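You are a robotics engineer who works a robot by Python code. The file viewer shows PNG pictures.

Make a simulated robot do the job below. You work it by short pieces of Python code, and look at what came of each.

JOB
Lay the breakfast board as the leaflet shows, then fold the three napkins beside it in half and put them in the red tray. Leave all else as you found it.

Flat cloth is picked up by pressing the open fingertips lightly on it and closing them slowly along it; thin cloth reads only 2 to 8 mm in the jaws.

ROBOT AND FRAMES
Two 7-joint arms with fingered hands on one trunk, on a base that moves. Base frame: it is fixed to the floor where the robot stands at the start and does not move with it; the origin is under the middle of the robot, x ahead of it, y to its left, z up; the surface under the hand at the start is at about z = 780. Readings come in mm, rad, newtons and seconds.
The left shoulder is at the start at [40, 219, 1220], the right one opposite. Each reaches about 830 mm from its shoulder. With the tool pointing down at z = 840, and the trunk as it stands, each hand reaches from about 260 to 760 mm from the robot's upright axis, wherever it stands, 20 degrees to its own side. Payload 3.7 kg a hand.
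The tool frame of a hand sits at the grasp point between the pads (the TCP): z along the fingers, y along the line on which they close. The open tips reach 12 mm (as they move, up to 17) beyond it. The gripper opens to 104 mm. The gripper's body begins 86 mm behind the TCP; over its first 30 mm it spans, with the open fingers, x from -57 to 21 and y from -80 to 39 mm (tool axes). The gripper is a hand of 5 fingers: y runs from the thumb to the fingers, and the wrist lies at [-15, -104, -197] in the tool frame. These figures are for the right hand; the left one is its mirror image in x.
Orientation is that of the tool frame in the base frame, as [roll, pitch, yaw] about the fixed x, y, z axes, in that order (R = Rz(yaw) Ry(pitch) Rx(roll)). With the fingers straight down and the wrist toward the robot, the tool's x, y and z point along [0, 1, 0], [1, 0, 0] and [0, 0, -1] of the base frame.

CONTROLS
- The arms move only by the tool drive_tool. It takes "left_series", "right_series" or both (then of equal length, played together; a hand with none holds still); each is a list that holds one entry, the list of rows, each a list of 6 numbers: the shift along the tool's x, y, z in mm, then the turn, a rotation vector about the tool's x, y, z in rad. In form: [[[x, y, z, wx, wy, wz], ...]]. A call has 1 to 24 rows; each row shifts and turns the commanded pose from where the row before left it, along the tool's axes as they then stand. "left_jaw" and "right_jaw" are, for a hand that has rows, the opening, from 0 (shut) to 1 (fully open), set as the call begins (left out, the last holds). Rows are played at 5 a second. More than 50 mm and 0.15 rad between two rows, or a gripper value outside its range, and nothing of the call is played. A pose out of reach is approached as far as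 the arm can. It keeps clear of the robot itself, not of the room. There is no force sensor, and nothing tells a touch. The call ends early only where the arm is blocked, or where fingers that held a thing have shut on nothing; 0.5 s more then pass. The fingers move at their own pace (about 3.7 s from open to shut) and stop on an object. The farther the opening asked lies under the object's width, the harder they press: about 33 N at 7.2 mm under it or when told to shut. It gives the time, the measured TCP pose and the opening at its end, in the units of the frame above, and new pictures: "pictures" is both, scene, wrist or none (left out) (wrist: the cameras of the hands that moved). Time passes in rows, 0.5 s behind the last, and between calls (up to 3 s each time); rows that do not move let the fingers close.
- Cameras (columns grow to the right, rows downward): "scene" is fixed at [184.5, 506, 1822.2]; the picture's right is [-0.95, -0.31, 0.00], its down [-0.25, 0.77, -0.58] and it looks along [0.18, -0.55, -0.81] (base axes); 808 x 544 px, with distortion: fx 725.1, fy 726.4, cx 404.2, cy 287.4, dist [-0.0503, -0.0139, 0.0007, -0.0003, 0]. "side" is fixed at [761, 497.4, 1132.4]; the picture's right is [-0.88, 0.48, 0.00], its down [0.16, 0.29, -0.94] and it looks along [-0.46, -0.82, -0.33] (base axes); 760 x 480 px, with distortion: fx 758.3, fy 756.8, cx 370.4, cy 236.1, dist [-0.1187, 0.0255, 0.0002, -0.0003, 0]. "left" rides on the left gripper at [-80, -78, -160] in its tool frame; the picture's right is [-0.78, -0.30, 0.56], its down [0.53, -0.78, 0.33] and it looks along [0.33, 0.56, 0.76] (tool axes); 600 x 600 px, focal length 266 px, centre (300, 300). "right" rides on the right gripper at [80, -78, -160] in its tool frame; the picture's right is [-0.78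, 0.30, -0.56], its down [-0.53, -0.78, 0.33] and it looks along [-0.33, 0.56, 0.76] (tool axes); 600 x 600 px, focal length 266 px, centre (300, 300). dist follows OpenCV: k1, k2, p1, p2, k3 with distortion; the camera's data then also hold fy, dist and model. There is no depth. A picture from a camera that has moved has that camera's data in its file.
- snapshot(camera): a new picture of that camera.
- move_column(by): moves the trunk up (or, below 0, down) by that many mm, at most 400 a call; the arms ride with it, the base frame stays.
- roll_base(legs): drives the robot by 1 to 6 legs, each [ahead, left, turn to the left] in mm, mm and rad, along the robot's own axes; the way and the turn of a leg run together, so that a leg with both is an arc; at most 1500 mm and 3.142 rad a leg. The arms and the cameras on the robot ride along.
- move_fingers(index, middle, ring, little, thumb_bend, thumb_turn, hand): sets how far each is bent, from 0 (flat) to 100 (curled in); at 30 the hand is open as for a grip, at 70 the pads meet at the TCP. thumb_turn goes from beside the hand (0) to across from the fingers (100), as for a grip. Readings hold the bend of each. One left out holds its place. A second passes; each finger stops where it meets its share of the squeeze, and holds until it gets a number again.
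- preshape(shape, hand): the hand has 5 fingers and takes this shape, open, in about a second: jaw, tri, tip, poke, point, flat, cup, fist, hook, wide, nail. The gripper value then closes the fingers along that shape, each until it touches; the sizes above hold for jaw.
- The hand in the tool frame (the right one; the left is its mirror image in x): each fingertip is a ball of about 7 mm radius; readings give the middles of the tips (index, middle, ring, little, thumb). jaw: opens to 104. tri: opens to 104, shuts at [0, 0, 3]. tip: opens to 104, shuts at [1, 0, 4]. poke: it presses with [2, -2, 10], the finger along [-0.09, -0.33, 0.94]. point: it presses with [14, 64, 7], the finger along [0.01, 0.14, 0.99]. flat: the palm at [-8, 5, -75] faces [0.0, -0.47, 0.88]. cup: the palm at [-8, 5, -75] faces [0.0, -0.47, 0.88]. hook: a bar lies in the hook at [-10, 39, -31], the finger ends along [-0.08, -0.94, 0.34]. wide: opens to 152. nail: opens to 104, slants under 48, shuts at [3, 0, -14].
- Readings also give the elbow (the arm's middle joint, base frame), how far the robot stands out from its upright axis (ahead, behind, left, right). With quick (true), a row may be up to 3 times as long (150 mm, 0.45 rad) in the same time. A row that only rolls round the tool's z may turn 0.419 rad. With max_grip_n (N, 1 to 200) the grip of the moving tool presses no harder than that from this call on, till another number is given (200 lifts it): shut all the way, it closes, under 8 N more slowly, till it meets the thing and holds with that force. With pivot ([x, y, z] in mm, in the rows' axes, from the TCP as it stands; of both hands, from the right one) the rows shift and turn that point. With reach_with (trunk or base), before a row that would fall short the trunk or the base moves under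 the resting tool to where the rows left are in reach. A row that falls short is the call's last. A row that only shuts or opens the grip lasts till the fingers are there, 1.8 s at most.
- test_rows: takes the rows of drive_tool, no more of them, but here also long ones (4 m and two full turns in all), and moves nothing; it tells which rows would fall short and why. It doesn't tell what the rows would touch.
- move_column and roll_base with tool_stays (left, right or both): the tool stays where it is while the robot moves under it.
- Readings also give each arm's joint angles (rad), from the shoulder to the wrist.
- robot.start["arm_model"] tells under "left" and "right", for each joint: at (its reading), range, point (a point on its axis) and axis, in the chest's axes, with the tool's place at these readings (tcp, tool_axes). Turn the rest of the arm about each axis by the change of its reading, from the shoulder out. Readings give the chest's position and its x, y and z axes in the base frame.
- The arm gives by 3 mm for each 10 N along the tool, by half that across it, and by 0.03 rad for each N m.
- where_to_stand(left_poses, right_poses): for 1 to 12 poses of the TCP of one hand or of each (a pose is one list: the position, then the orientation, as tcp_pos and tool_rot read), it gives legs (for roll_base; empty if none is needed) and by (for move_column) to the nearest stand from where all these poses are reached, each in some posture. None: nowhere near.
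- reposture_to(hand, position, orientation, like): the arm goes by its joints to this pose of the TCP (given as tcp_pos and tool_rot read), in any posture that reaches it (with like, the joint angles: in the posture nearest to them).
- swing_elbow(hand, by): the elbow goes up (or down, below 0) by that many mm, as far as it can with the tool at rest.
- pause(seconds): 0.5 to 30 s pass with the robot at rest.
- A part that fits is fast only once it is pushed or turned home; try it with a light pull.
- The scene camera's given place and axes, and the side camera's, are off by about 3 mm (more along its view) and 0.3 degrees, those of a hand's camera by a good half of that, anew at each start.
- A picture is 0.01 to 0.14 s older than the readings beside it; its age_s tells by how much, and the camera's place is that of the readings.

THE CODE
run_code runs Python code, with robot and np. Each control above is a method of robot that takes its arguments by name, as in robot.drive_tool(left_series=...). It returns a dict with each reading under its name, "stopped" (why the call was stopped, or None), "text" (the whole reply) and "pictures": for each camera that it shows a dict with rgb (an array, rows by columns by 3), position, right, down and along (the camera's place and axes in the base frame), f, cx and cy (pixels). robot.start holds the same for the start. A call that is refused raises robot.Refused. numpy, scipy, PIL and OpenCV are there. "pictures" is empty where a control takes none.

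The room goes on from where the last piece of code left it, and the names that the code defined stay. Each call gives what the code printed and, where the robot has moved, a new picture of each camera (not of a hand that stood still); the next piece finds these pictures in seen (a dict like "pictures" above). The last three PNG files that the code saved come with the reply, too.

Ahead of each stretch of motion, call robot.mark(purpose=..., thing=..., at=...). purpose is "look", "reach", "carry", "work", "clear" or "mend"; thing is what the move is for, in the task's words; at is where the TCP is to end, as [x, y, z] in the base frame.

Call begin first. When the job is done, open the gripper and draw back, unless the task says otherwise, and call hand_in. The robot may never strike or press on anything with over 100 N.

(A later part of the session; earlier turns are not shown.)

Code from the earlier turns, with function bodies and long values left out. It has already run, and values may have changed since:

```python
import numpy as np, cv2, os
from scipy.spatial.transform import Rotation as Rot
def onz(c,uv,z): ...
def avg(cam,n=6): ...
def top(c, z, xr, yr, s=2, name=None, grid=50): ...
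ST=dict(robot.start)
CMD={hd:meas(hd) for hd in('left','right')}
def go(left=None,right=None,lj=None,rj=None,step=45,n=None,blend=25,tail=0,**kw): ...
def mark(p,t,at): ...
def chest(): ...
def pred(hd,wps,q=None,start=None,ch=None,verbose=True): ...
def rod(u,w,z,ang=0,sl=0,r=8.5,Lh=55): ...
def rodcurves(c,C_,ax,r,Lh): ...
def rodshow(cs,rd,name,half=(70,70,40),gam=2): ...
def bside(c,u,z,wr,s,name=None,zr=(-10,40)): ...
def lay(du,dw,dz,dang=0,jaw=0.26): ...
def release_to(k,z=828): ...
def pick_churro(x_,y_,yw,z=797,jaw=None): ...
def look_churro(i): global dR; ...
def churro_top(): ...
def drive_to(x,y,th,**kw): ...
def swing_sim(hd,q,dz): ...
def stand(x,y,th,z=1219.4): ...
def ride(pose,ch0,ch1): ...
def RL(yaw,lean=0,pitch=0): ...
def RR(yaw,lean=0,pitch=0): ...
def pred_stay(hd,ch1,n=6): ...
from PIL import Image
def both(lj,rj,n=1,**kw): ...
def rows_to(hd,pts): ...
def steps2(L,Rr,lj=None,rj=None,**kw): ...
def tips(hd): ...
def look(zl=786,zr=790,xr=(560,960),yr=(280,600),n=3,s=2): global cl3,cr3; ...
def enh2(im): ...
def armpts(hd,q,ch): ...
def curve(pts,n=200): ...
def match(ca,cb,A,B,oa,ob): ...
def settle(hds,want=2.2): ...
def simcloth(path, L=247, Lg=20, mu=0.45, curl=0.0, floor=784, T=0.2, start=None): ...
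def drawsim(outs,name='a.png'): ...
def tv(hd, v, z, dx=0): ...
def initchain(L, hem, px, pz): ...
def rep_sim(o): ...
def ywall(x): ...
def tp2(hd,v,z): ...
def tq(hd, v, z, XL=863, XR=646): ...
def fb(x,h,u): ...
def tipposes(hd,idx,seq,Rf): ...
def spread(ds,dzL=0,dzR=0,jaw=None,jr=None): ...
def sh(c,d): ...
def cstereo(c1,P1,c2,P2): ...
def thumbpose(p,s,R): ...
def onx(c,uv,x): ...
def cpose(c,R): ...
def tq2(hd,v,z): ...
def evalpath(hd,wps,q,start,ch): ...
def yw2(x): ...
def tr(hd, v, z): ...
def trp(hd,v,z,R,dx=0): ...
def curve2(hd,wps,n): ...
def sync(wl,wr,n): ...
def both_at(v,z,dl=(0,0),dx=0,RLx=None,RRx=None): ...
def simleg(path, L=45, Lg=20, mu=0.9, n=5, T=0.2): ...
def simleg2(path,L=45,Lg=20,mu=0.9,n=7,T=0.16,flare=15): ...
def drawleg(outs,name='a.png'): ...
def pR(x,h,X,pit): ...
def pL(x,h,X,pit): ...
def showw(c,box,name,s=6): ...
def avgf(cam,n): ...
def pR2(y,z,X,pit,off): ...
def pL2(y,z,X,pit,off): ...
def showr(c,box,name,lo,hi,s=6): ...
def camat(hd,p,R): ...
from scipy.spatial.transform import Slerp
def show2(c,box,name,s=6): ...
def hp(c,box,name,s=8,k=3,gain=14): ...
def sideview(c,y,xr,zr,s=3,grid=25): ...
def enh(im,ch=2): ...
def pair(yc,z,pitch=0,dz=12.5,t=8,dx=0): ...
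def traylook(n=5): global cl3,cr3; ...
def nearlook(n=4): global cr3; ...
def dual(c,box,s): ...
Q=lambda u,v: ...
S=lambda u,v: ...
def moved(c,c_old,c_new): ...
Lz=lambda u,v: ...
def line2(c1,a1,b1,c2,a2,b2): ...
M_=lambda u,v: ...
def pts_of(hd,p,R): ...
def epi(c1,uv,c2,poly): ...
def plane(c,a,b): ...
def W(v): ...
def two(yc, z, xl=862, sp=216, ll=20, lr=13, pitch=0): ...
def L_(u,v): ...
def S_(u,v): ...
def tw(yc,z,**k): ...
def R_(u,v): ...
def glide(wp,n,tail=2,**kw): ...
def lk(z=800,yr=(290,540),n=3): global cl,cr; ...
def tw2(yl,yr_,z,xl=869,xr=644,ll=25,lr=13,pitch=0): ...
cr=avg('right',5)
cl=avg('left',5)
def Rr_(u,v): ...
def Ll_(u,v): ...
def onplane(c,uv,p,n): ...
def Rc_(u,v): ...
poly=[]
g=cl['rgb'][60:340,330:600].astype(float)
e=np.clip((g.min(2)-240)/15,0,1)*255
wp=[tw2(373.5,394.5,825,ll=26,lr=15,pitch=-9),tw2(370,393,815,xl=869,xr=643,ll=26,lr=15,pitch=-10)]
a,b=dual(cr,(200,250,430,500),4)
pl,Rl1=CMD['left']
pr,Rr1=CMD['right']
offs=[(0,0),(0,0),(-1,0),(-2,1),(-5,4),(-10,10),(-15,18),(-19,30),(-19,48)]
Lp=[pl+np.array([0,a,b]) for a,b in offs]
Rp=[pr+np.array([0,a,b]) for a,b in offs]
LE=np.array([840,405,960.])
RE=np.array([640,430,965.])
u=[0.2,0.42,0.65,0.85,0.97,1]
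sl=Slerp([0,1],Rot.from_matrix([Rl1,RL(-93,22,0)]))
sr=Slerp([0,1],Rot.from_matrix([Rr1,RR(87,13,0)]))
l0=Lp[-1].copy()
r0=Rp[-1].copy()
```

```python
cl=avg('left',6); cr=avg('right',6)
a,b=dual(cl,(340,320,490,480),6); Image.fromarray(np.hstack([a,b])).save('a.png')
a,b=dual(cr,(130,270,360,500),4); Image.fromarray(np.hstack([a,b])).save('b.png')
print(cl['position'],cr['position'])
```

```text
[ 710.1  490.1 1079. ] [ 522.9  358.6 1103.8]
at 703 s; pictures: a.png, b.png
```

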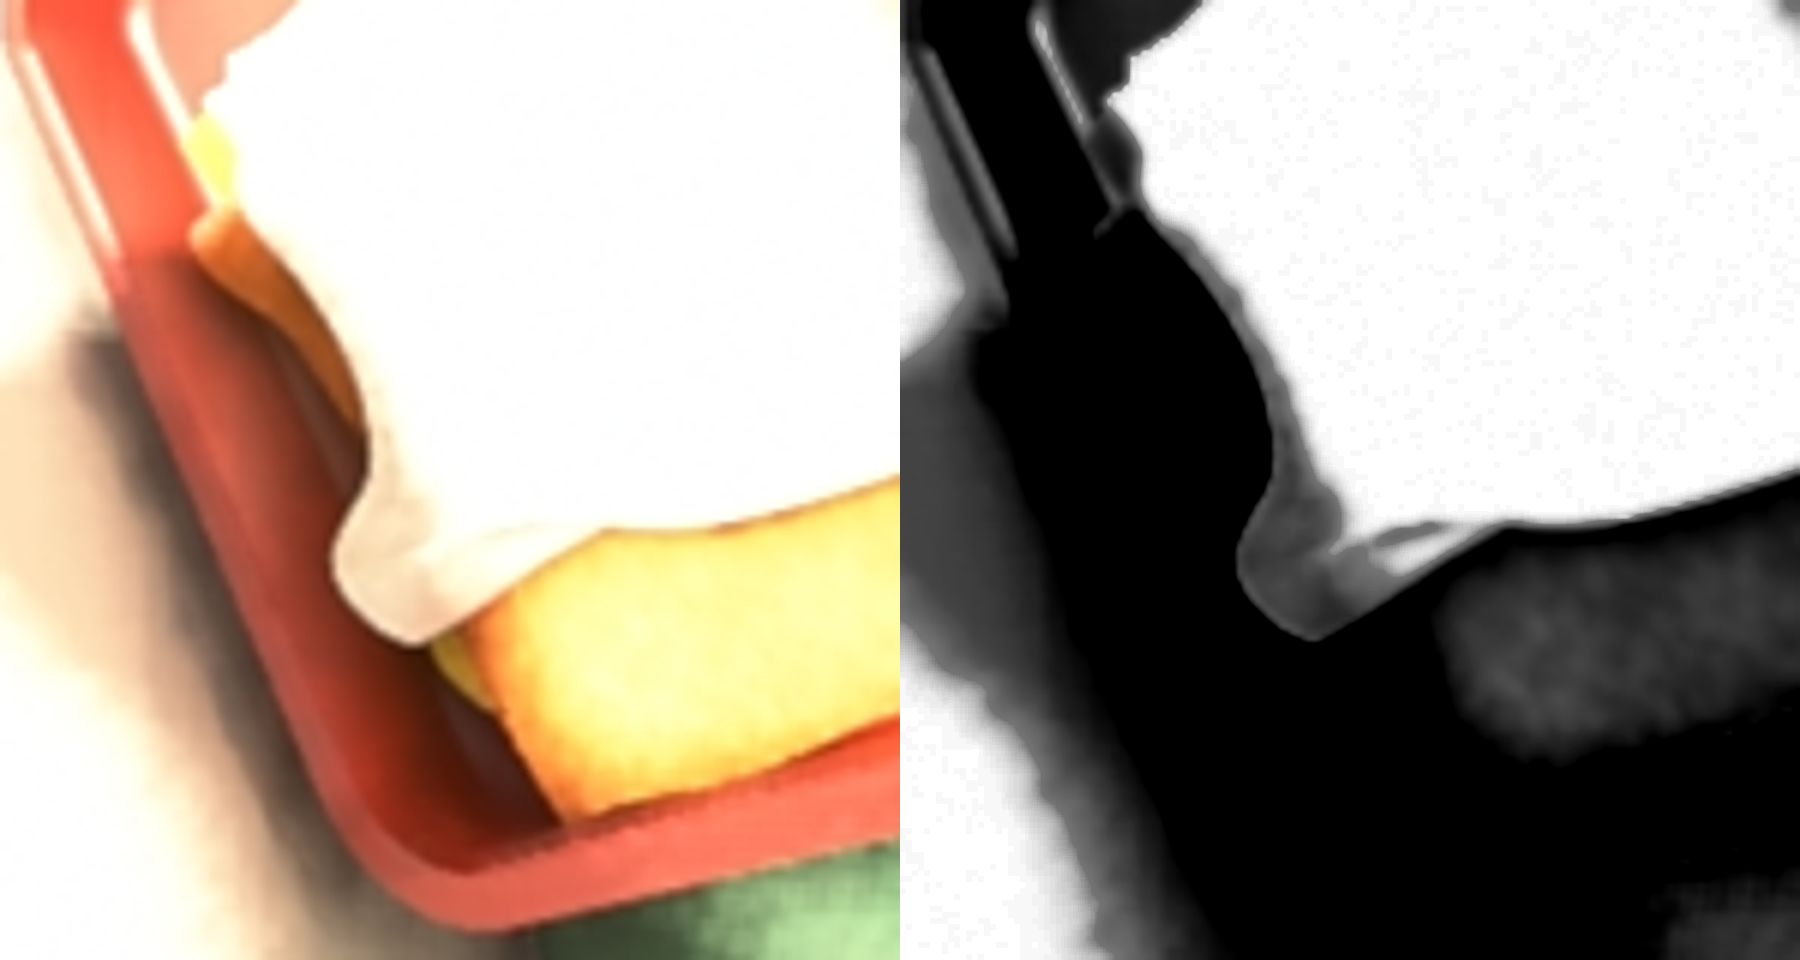

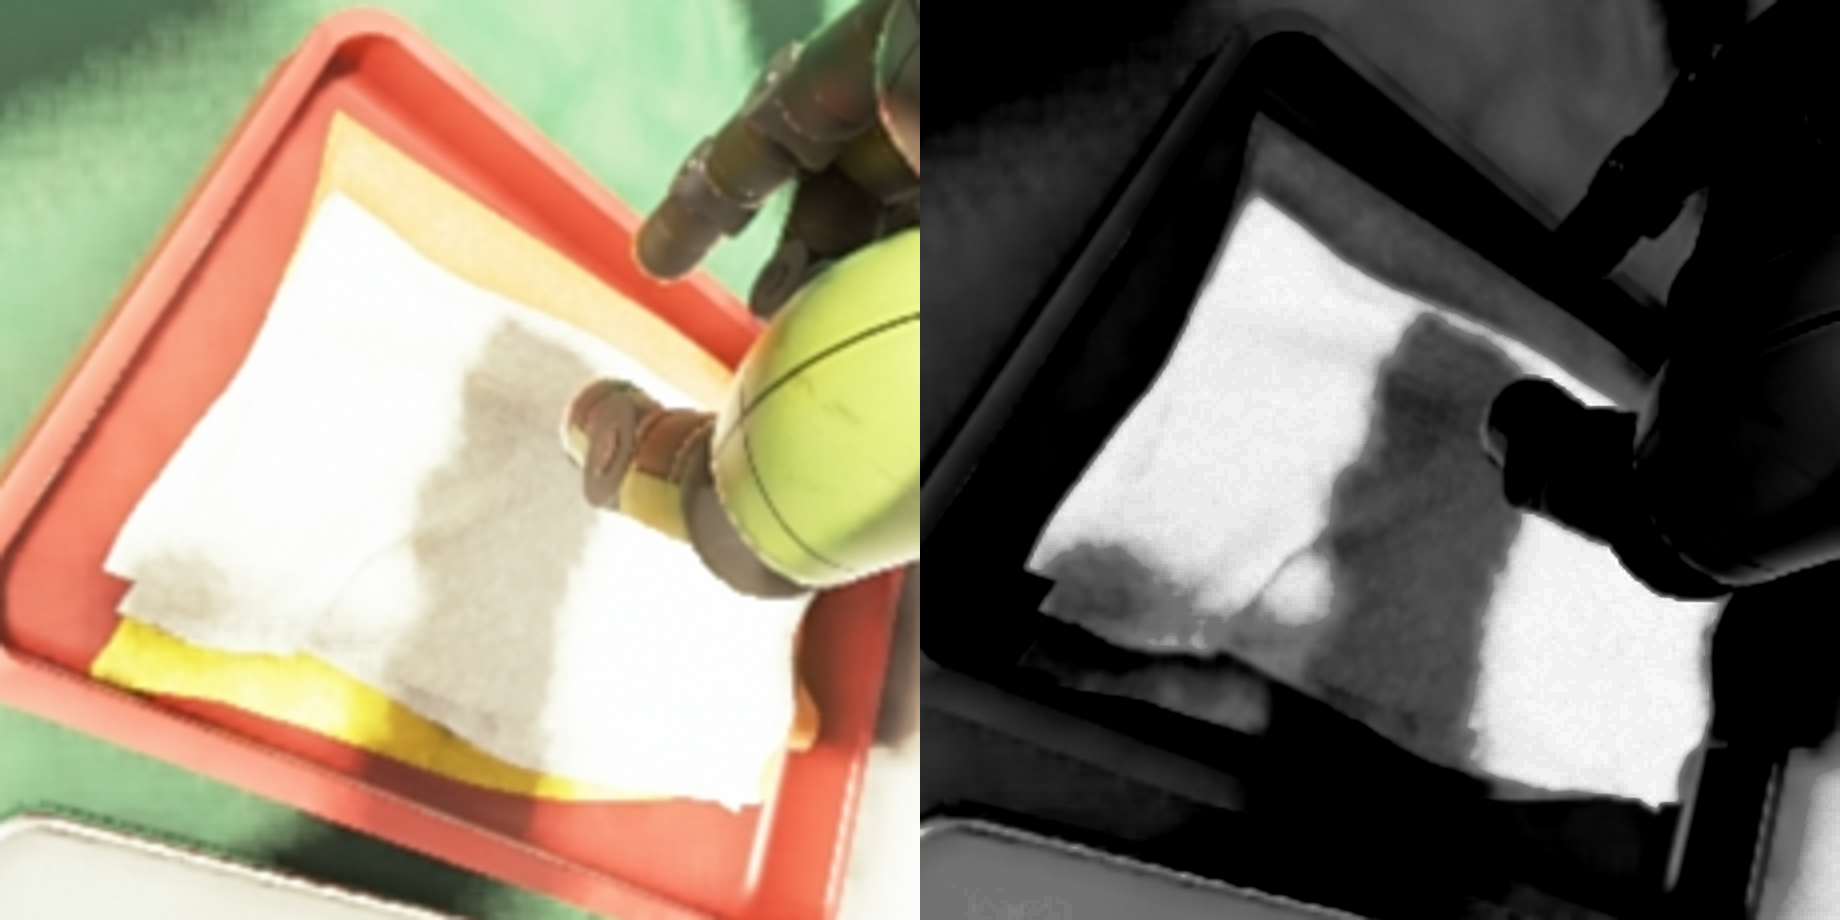

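```python
def Ll_(u,v): return (340+u/6-0.42,320+v/6-0.42)
for X in (884,890):
    print(X,[onplane(cl,Ll_(*uv),np.array([X,0,0.]),np.array([1.,0,0])).round().tolist() for uv in [(345,370),(372,450),(360,500),(335,555),(360,615),(415,642),(450,625)]])
print([np.ravel(onz(cl,Ll_(*uv),804)).round().tolist() for uv in [(500,590),(600,530),(700,528),(900,475)]])
print(tips('left'))
```

```text
884 [[884.0, 417.0, 808.0], [884.0, 432.0, 813.0], [884.0, 440.0, 824.0], [884.0, 448.0, 838.0], [884.0, 457.0, 840.0], [884.0, 463.0, 830.0], [884.0, 462.0, 819.0]]
890 [[890.0, 415.0, 799.0], [890.0, 430.0, 804.0], [890.0, 439.0, 816.0], [890.0, 447.0, 830.0], [890.0, 456.0, 832.0], [890.0, 462.0, 822.0], [890.0, 461.0, 810.0]]
[[882.0, 460.0, 804.0], [860.0, 459.0, 804.0], [845.0, 465.0, 804.0], [814.0, 471.0, 804.0]]
left tool [[0.1, 18.1, 3.8], [0.4, -19.2, 3.0]] base [[840.4, 387.5, 956.6], [842.4, 424.8, 957.4]]
[[ 840.43732243  387.54000638  956.63793181]
 [ 830.15444871  410.09713737 1006.63331509]
 [ 842.96746386  412.93652261 1021.29839382]
 [ 850.30999642  413.15821332 1031.24314464]
 [ 842.41565899  424.78873403  957.4369767 ]]
at 703 s; pictures: none, as the robot has not moved
```

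```python
Rs=RL(-93,22,-5)
pred('left',[(np.array([874,448,850.]),Rs),(np.array([876,466,815.]),Rs)])
mark('work','white napkin',[876,466,815])
p0,Ra=CMD['left']
sl=Slerp([0,1],Rot.from_matrix([Ra,Rs]))
pts=[(843,408,952),(850,415,930),(859,425,904),(867,435,880),(872,443,860),(874,449,846),(875,455,835),(876,460,826),(876,464,819),(876,466,815),(876,466,814.5),(876,466,814.5)]
Lp=[(p,sl(min(1,(i+1)/5)).as_matrix()) for i,p in enumerate(pts)]
r=steps2(Lp,None,lj=0.0)
mark('clear','white napkin',[835,425,960])
r=go(left=[(np.array([875,466,845.]),Rs),(np.array([835,425,960.]),RL(-93,22,0))],n=8)
lk(n=4)
a,b=dual(cl,(340,300,490,460),6); Image.fromarray(np.hstack([a,b])).save('c.png')
```

```text
[874. 448. 850.] q [ 1.23  0.27 -1.47  0.75  1.74 -0.78 -1.32] elb [ 581.  695. 1118.] ey 695.0 730.0 ez 1118.0 margin j2 0.67 res 0.0
[876. 466. 815.] q [ 1.17  0.25 -1.43  0.64  1.78 -0.76 -1.47] elb [ 574.  689. 1100.] ey 689.0 695.0 ez 1100.0 margin j4 0.61 res 0.0
left t 705.8 pos [875.9 465.8 814.2] err [-0.1 -0.2 -0.3] [-0.007  0.    -0.   ] w 0.0 q [1.152, 0.262, -1.374, 0.663, 1.735, -0.771, -1.461] stop None
left t 707.7 pos [834.7 425.9 960.6] err [-0.3  0.9  0.6] [-0.004 -0.005  0.001] w 0.0 q [1.393, 0.468, -1.489, 1.225, 1.644, -0.803, -0.934] stop None
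at 708 s; pictures: scene, left, side, a.png, b.png, c.png
```

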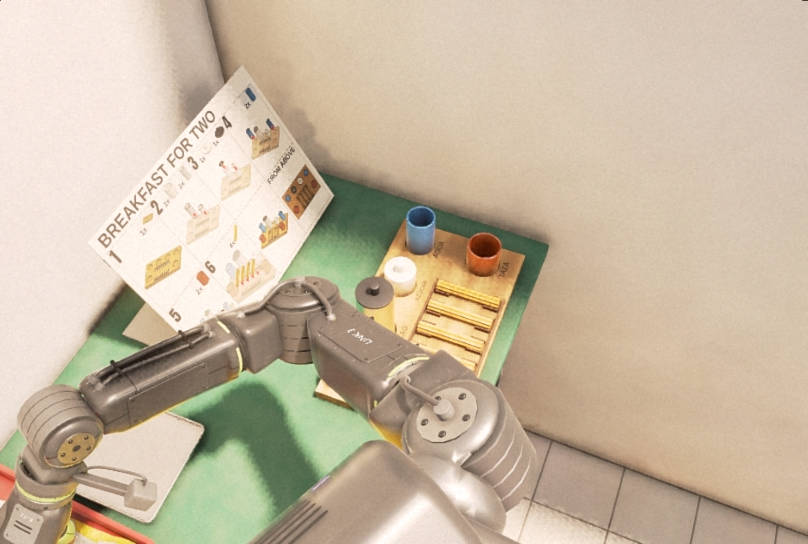

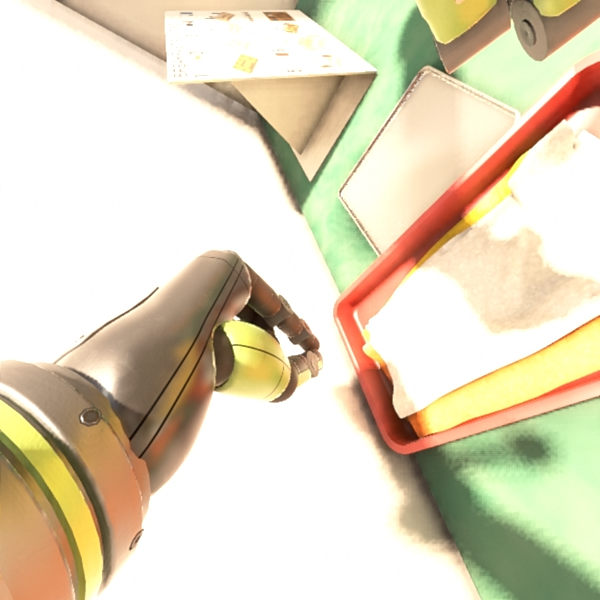

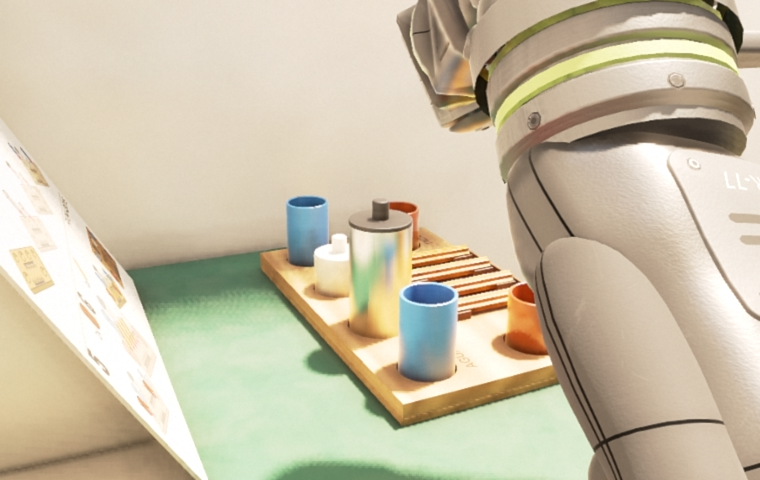

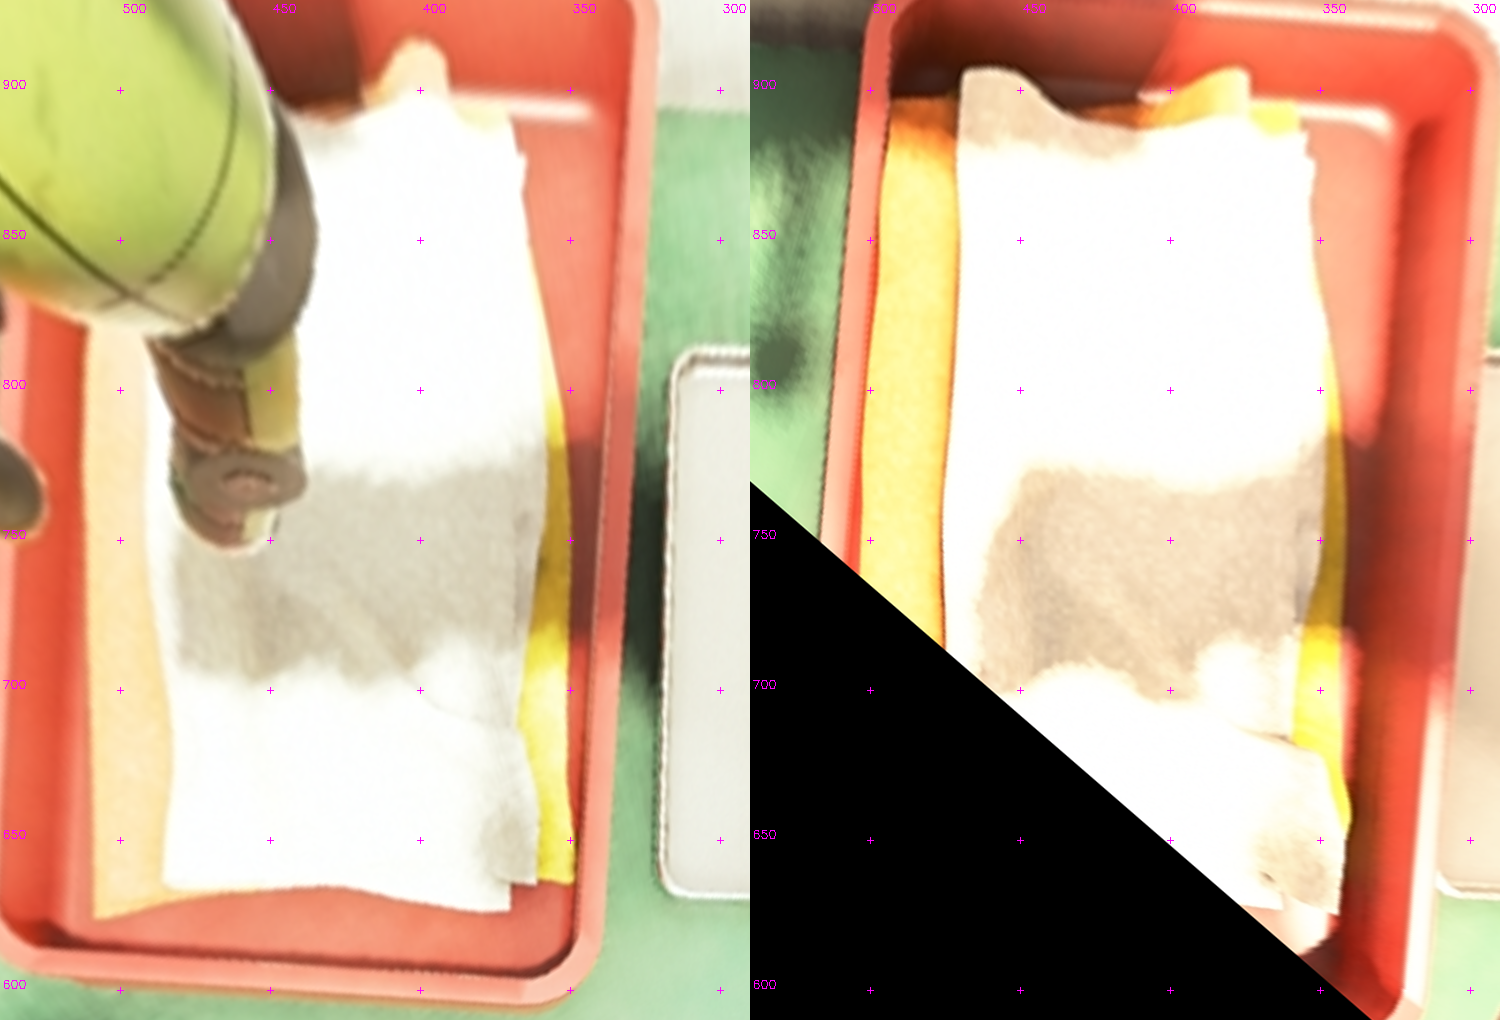

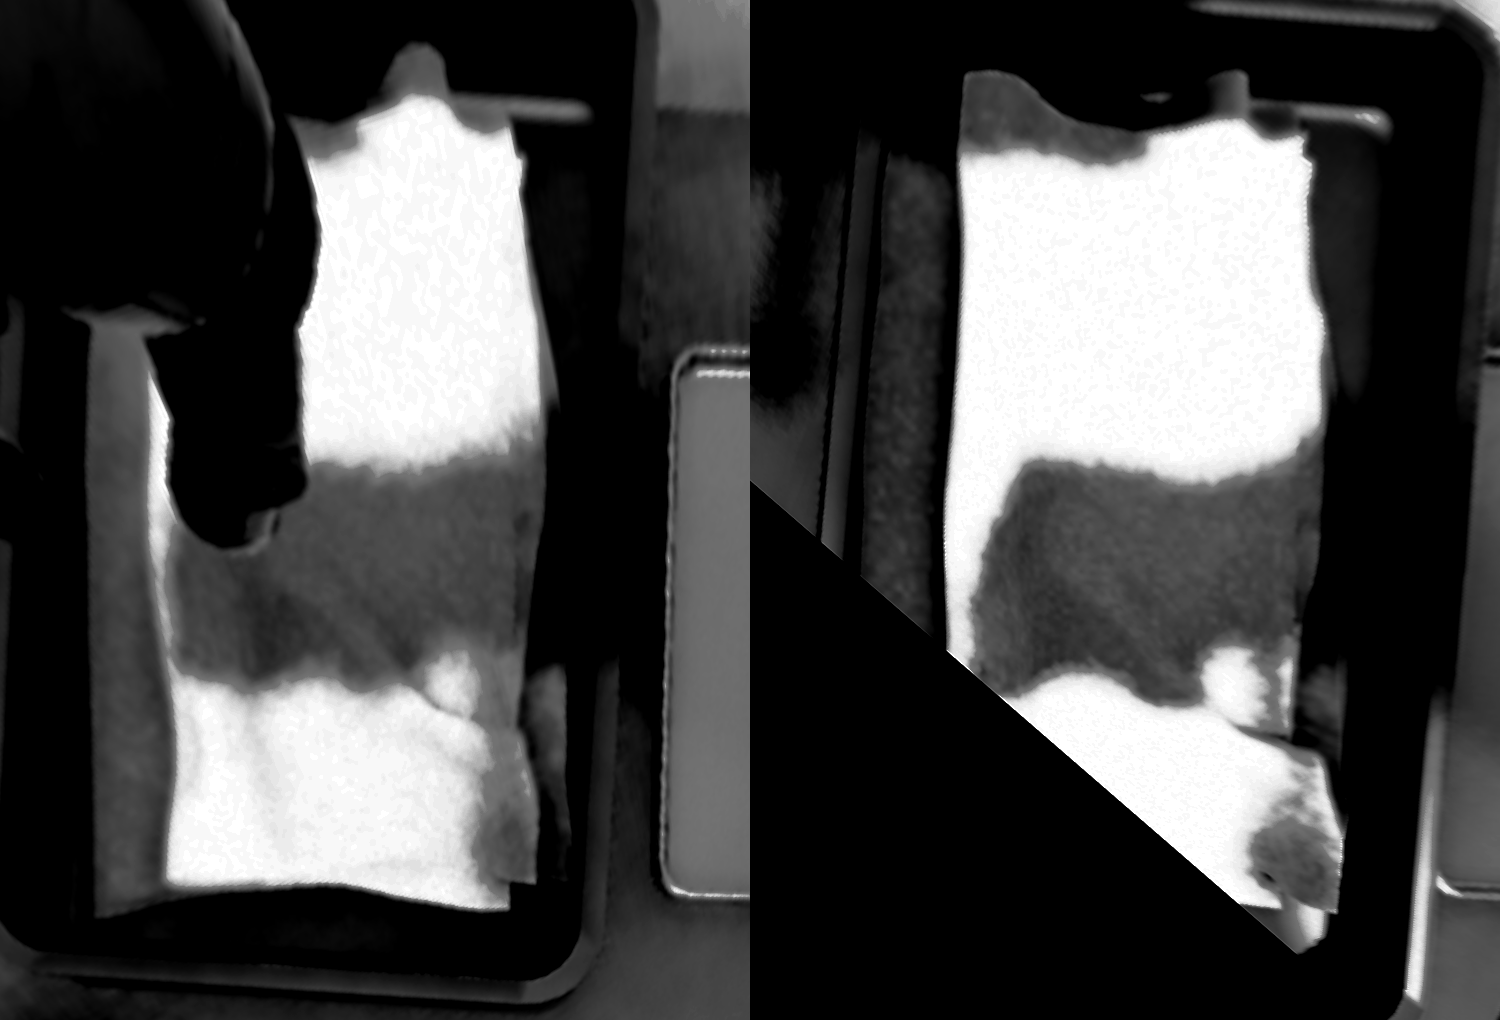

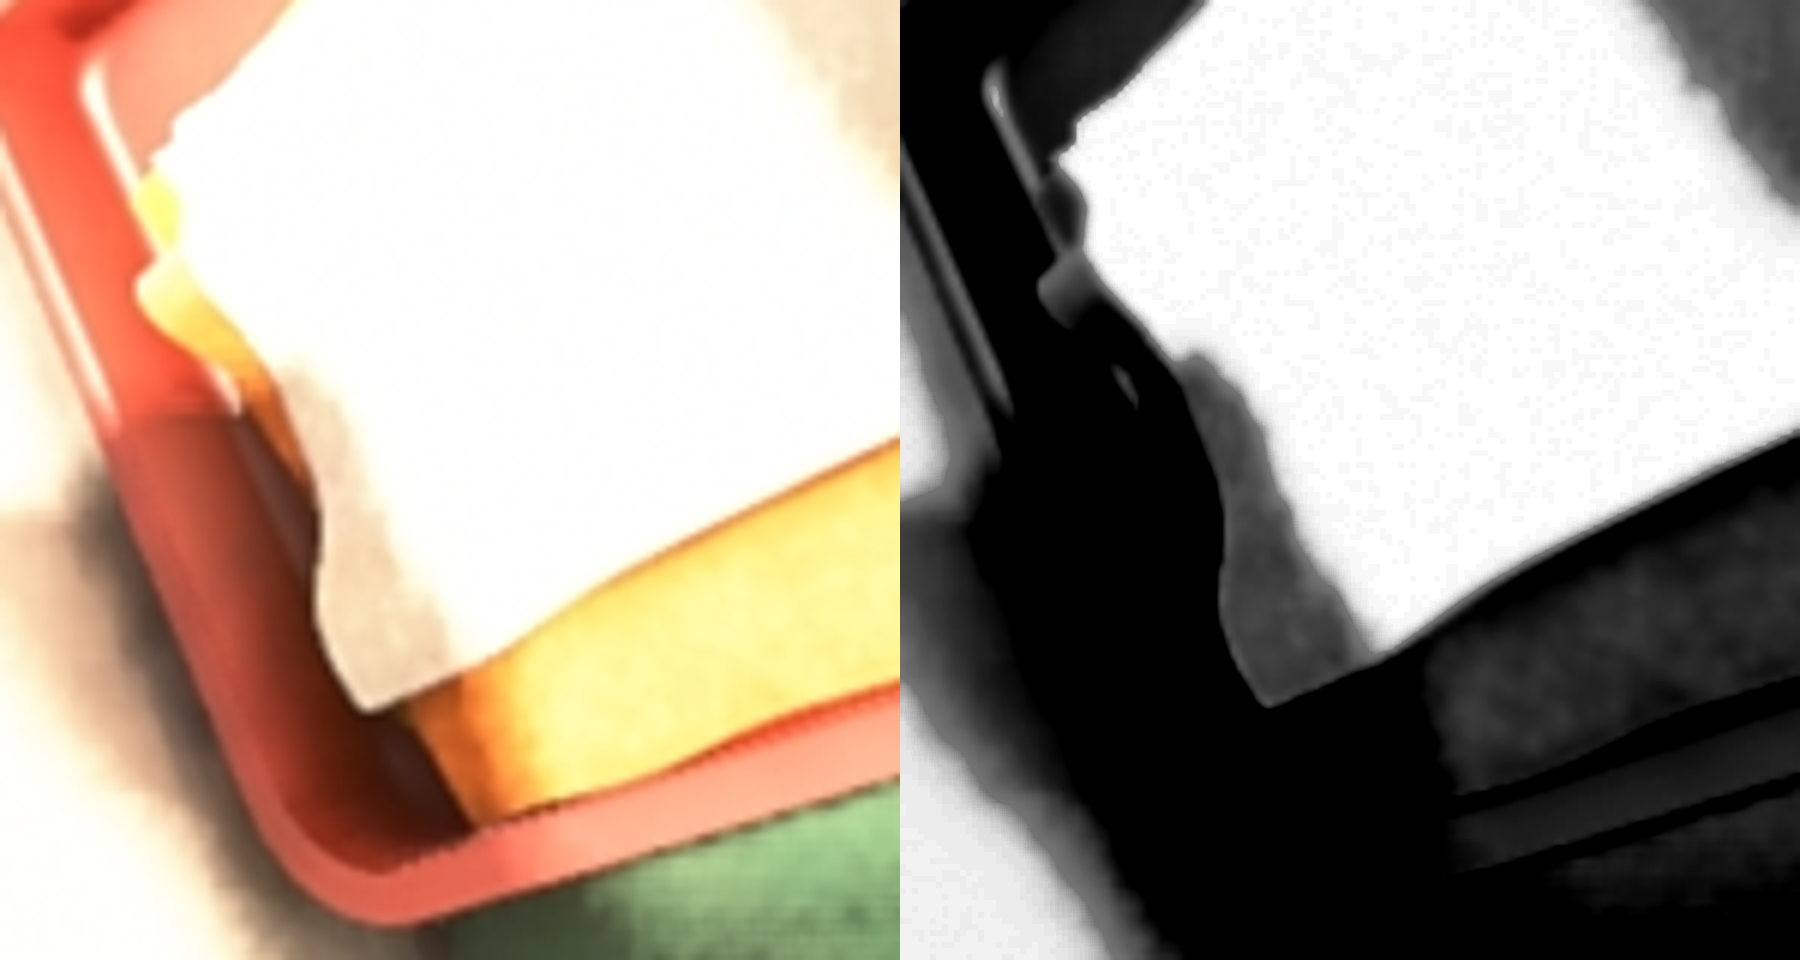

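```python
LE=(np.array([765,450,1090.]),RL(-88,15,0)); RE=(np.array([545,420,1080.]),RR(85,10,0))
pred('left',[LE]); pred('right',[RE])
print(pts_of('left',*LE).round(),pts_of('right',*RE).round(),ST['stands out'])
```

```text
[ 765.  450. 1090.] q [ 1.63  0.62 -1.45  1.54  1.7  -1.04 -0.55] elb [ 573.  800. 1238.] ey 753.0 800.0 ez 1168.0 margin j2 0.86 res 0.0
[ 545.  420. 1080.] q [ 1.23  0.49 -0.98  2.17  1.44 -1.42 -0.13] elb [ 460.   67. 1134.] ey 67.0 90.0 ez 1082.0 margin j4 0.34 res 0.0
[[ 766.  450. 1086.]
 [ 756.  415. 1129.]
 [ 772.  400. 1185.]
 [ 803.  451. 1162.]
 [ 737.  499. 1187.]
 [ 739.  509. 1239.]
 [ 725.  553. 1284.]
 [ 644.  524. 1224.]] [[ 546.  420. 1076.]
 [ 541.  455. 1119.]
 [ 563.  469. 1174.]
 [ 589.  416. 1149.]
 [ 523.  372. 1178.]
 [ 529.  361. 1230.]
 [ 517.  318. 1277.]
 [ 432.  352. 1224.]] [670.0, 300.0, 420.0, 410.0]
at 708 s; pictures: none, as the robot has not moved
```

```python
mark('clear','napkins',LE[0])
r=go(left=[LE],right=[RE],lj=1.0,rj=1.0,n=14,tail=4,max_grip_n=200)
cl=avg('left',5); cr=avg('right',5); cs=avg('scene',3); cd=avg('side',3)
t=top(cr,805,(580,940),(120,550),2); t2=top(cl,800,(580,940),(120,550),2)
Image.fromarray(np.hstack([t,t2])).save('a.png')
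Image.fromarray(cd['rgb'][150:450,230:660]).resize((1290,900),Image.BICUBIC).save('b.png')
print(ST['left_width'],ST['right_width'])
```

```text
left t 711.4 pos [ 764.1  451.  1090.4] err [-0.9  1.   0.4] [-0.008  0.     0.002] w 92.0 q [1.616, 0.63, -1.429, 1.557, 1.689, -1.045, -0.546] stop None
right t 711.4 pos [ 544.9  419.7 1080.4] err [-0.1 -0.3  0.4] [ 0.004  0.003 -0.002] w 95.0 q [1.243, 0.497, -0.998, 2.176, 1.447, -1.407, -0.129] stop None
92.0 95.0
at 712 s; pictures: scene, right, left, side, a.png, b.png
```

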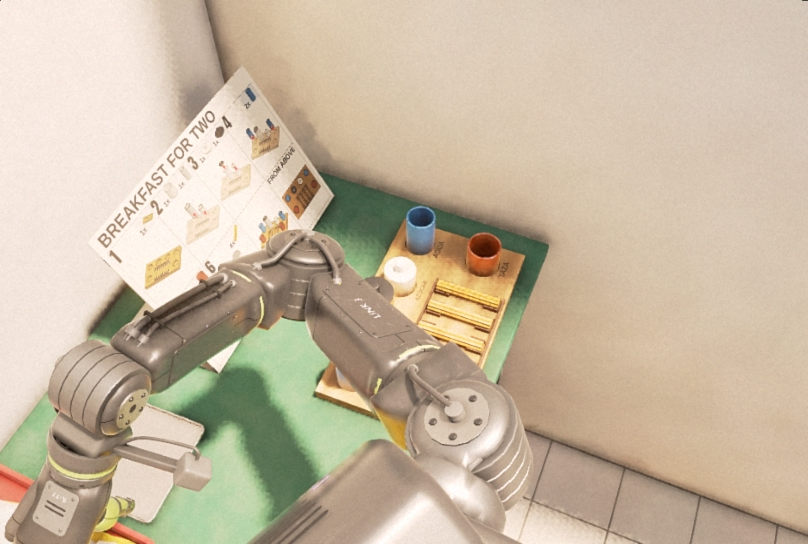

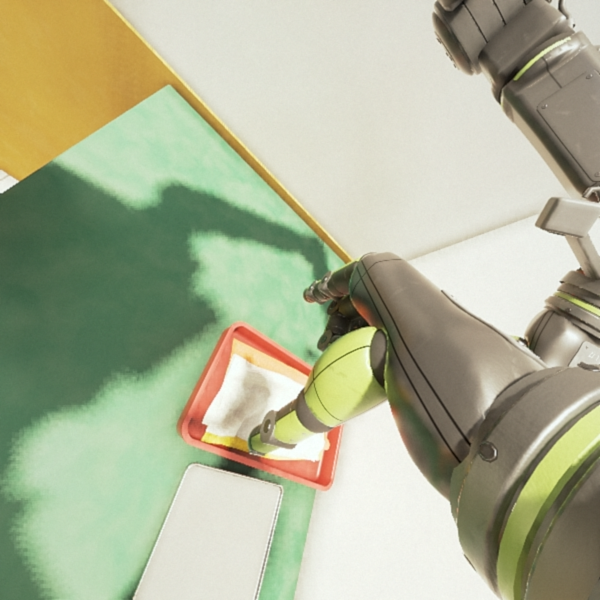

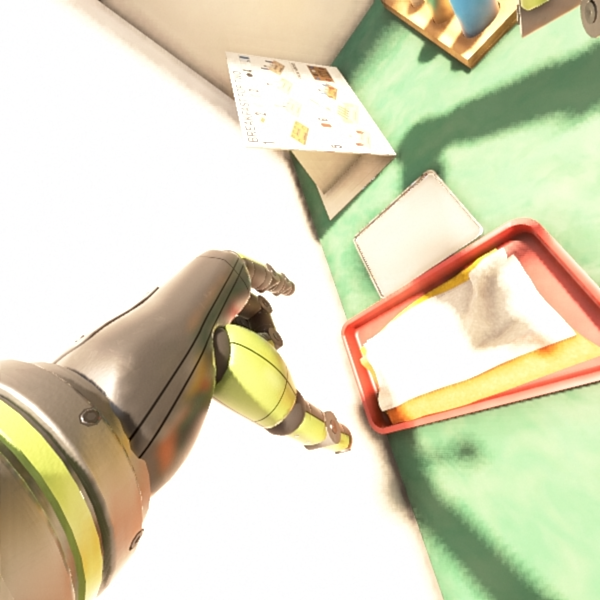

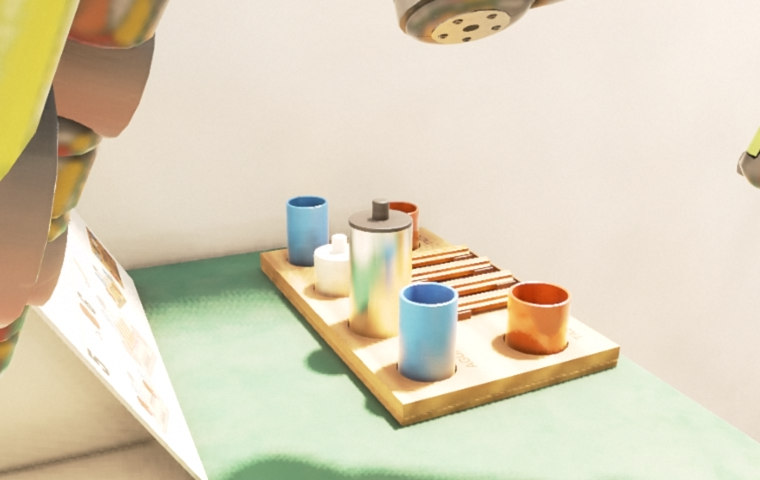

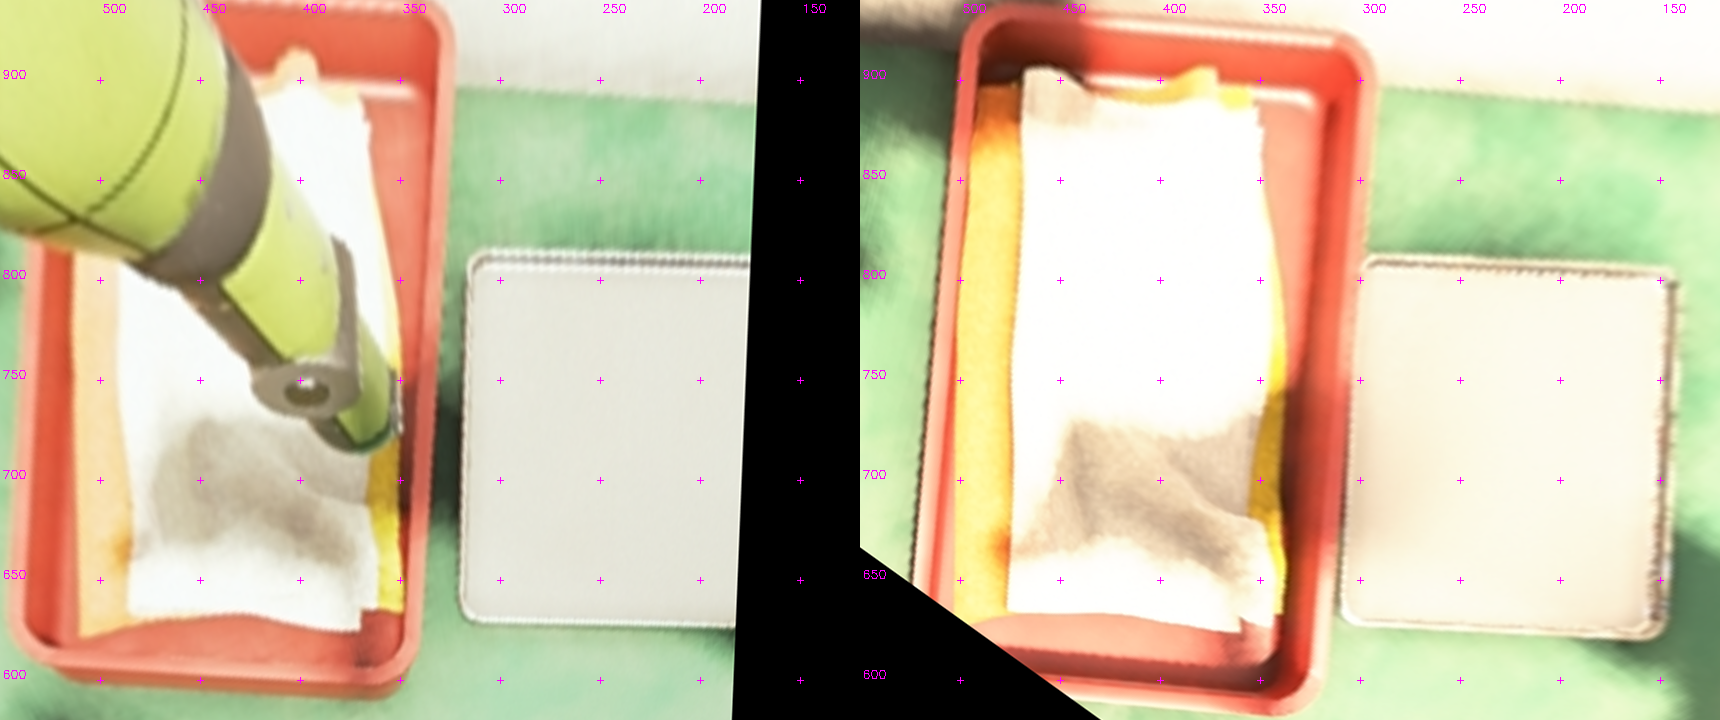

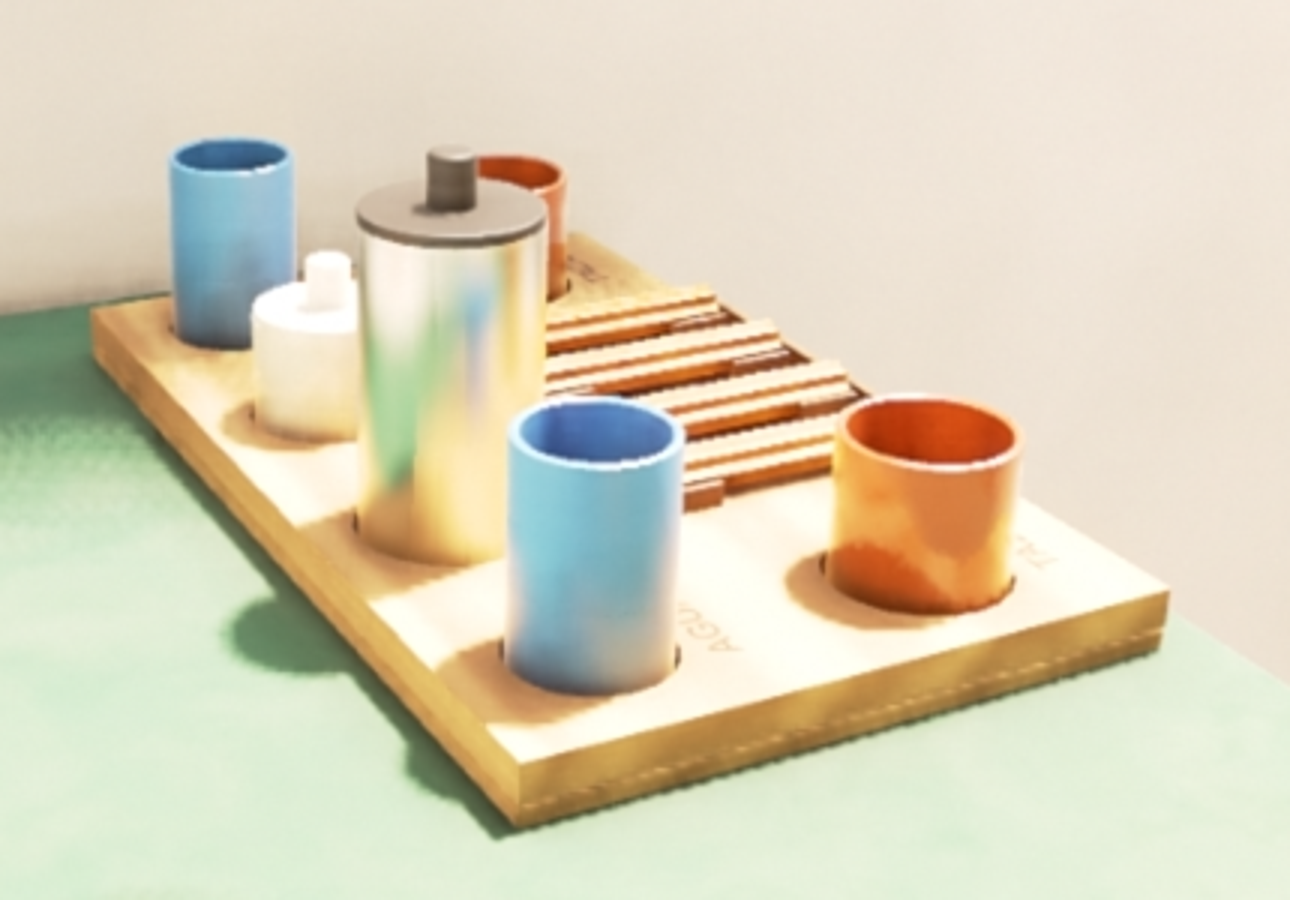

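Request:
hand_in()

```text
Handed in.
```

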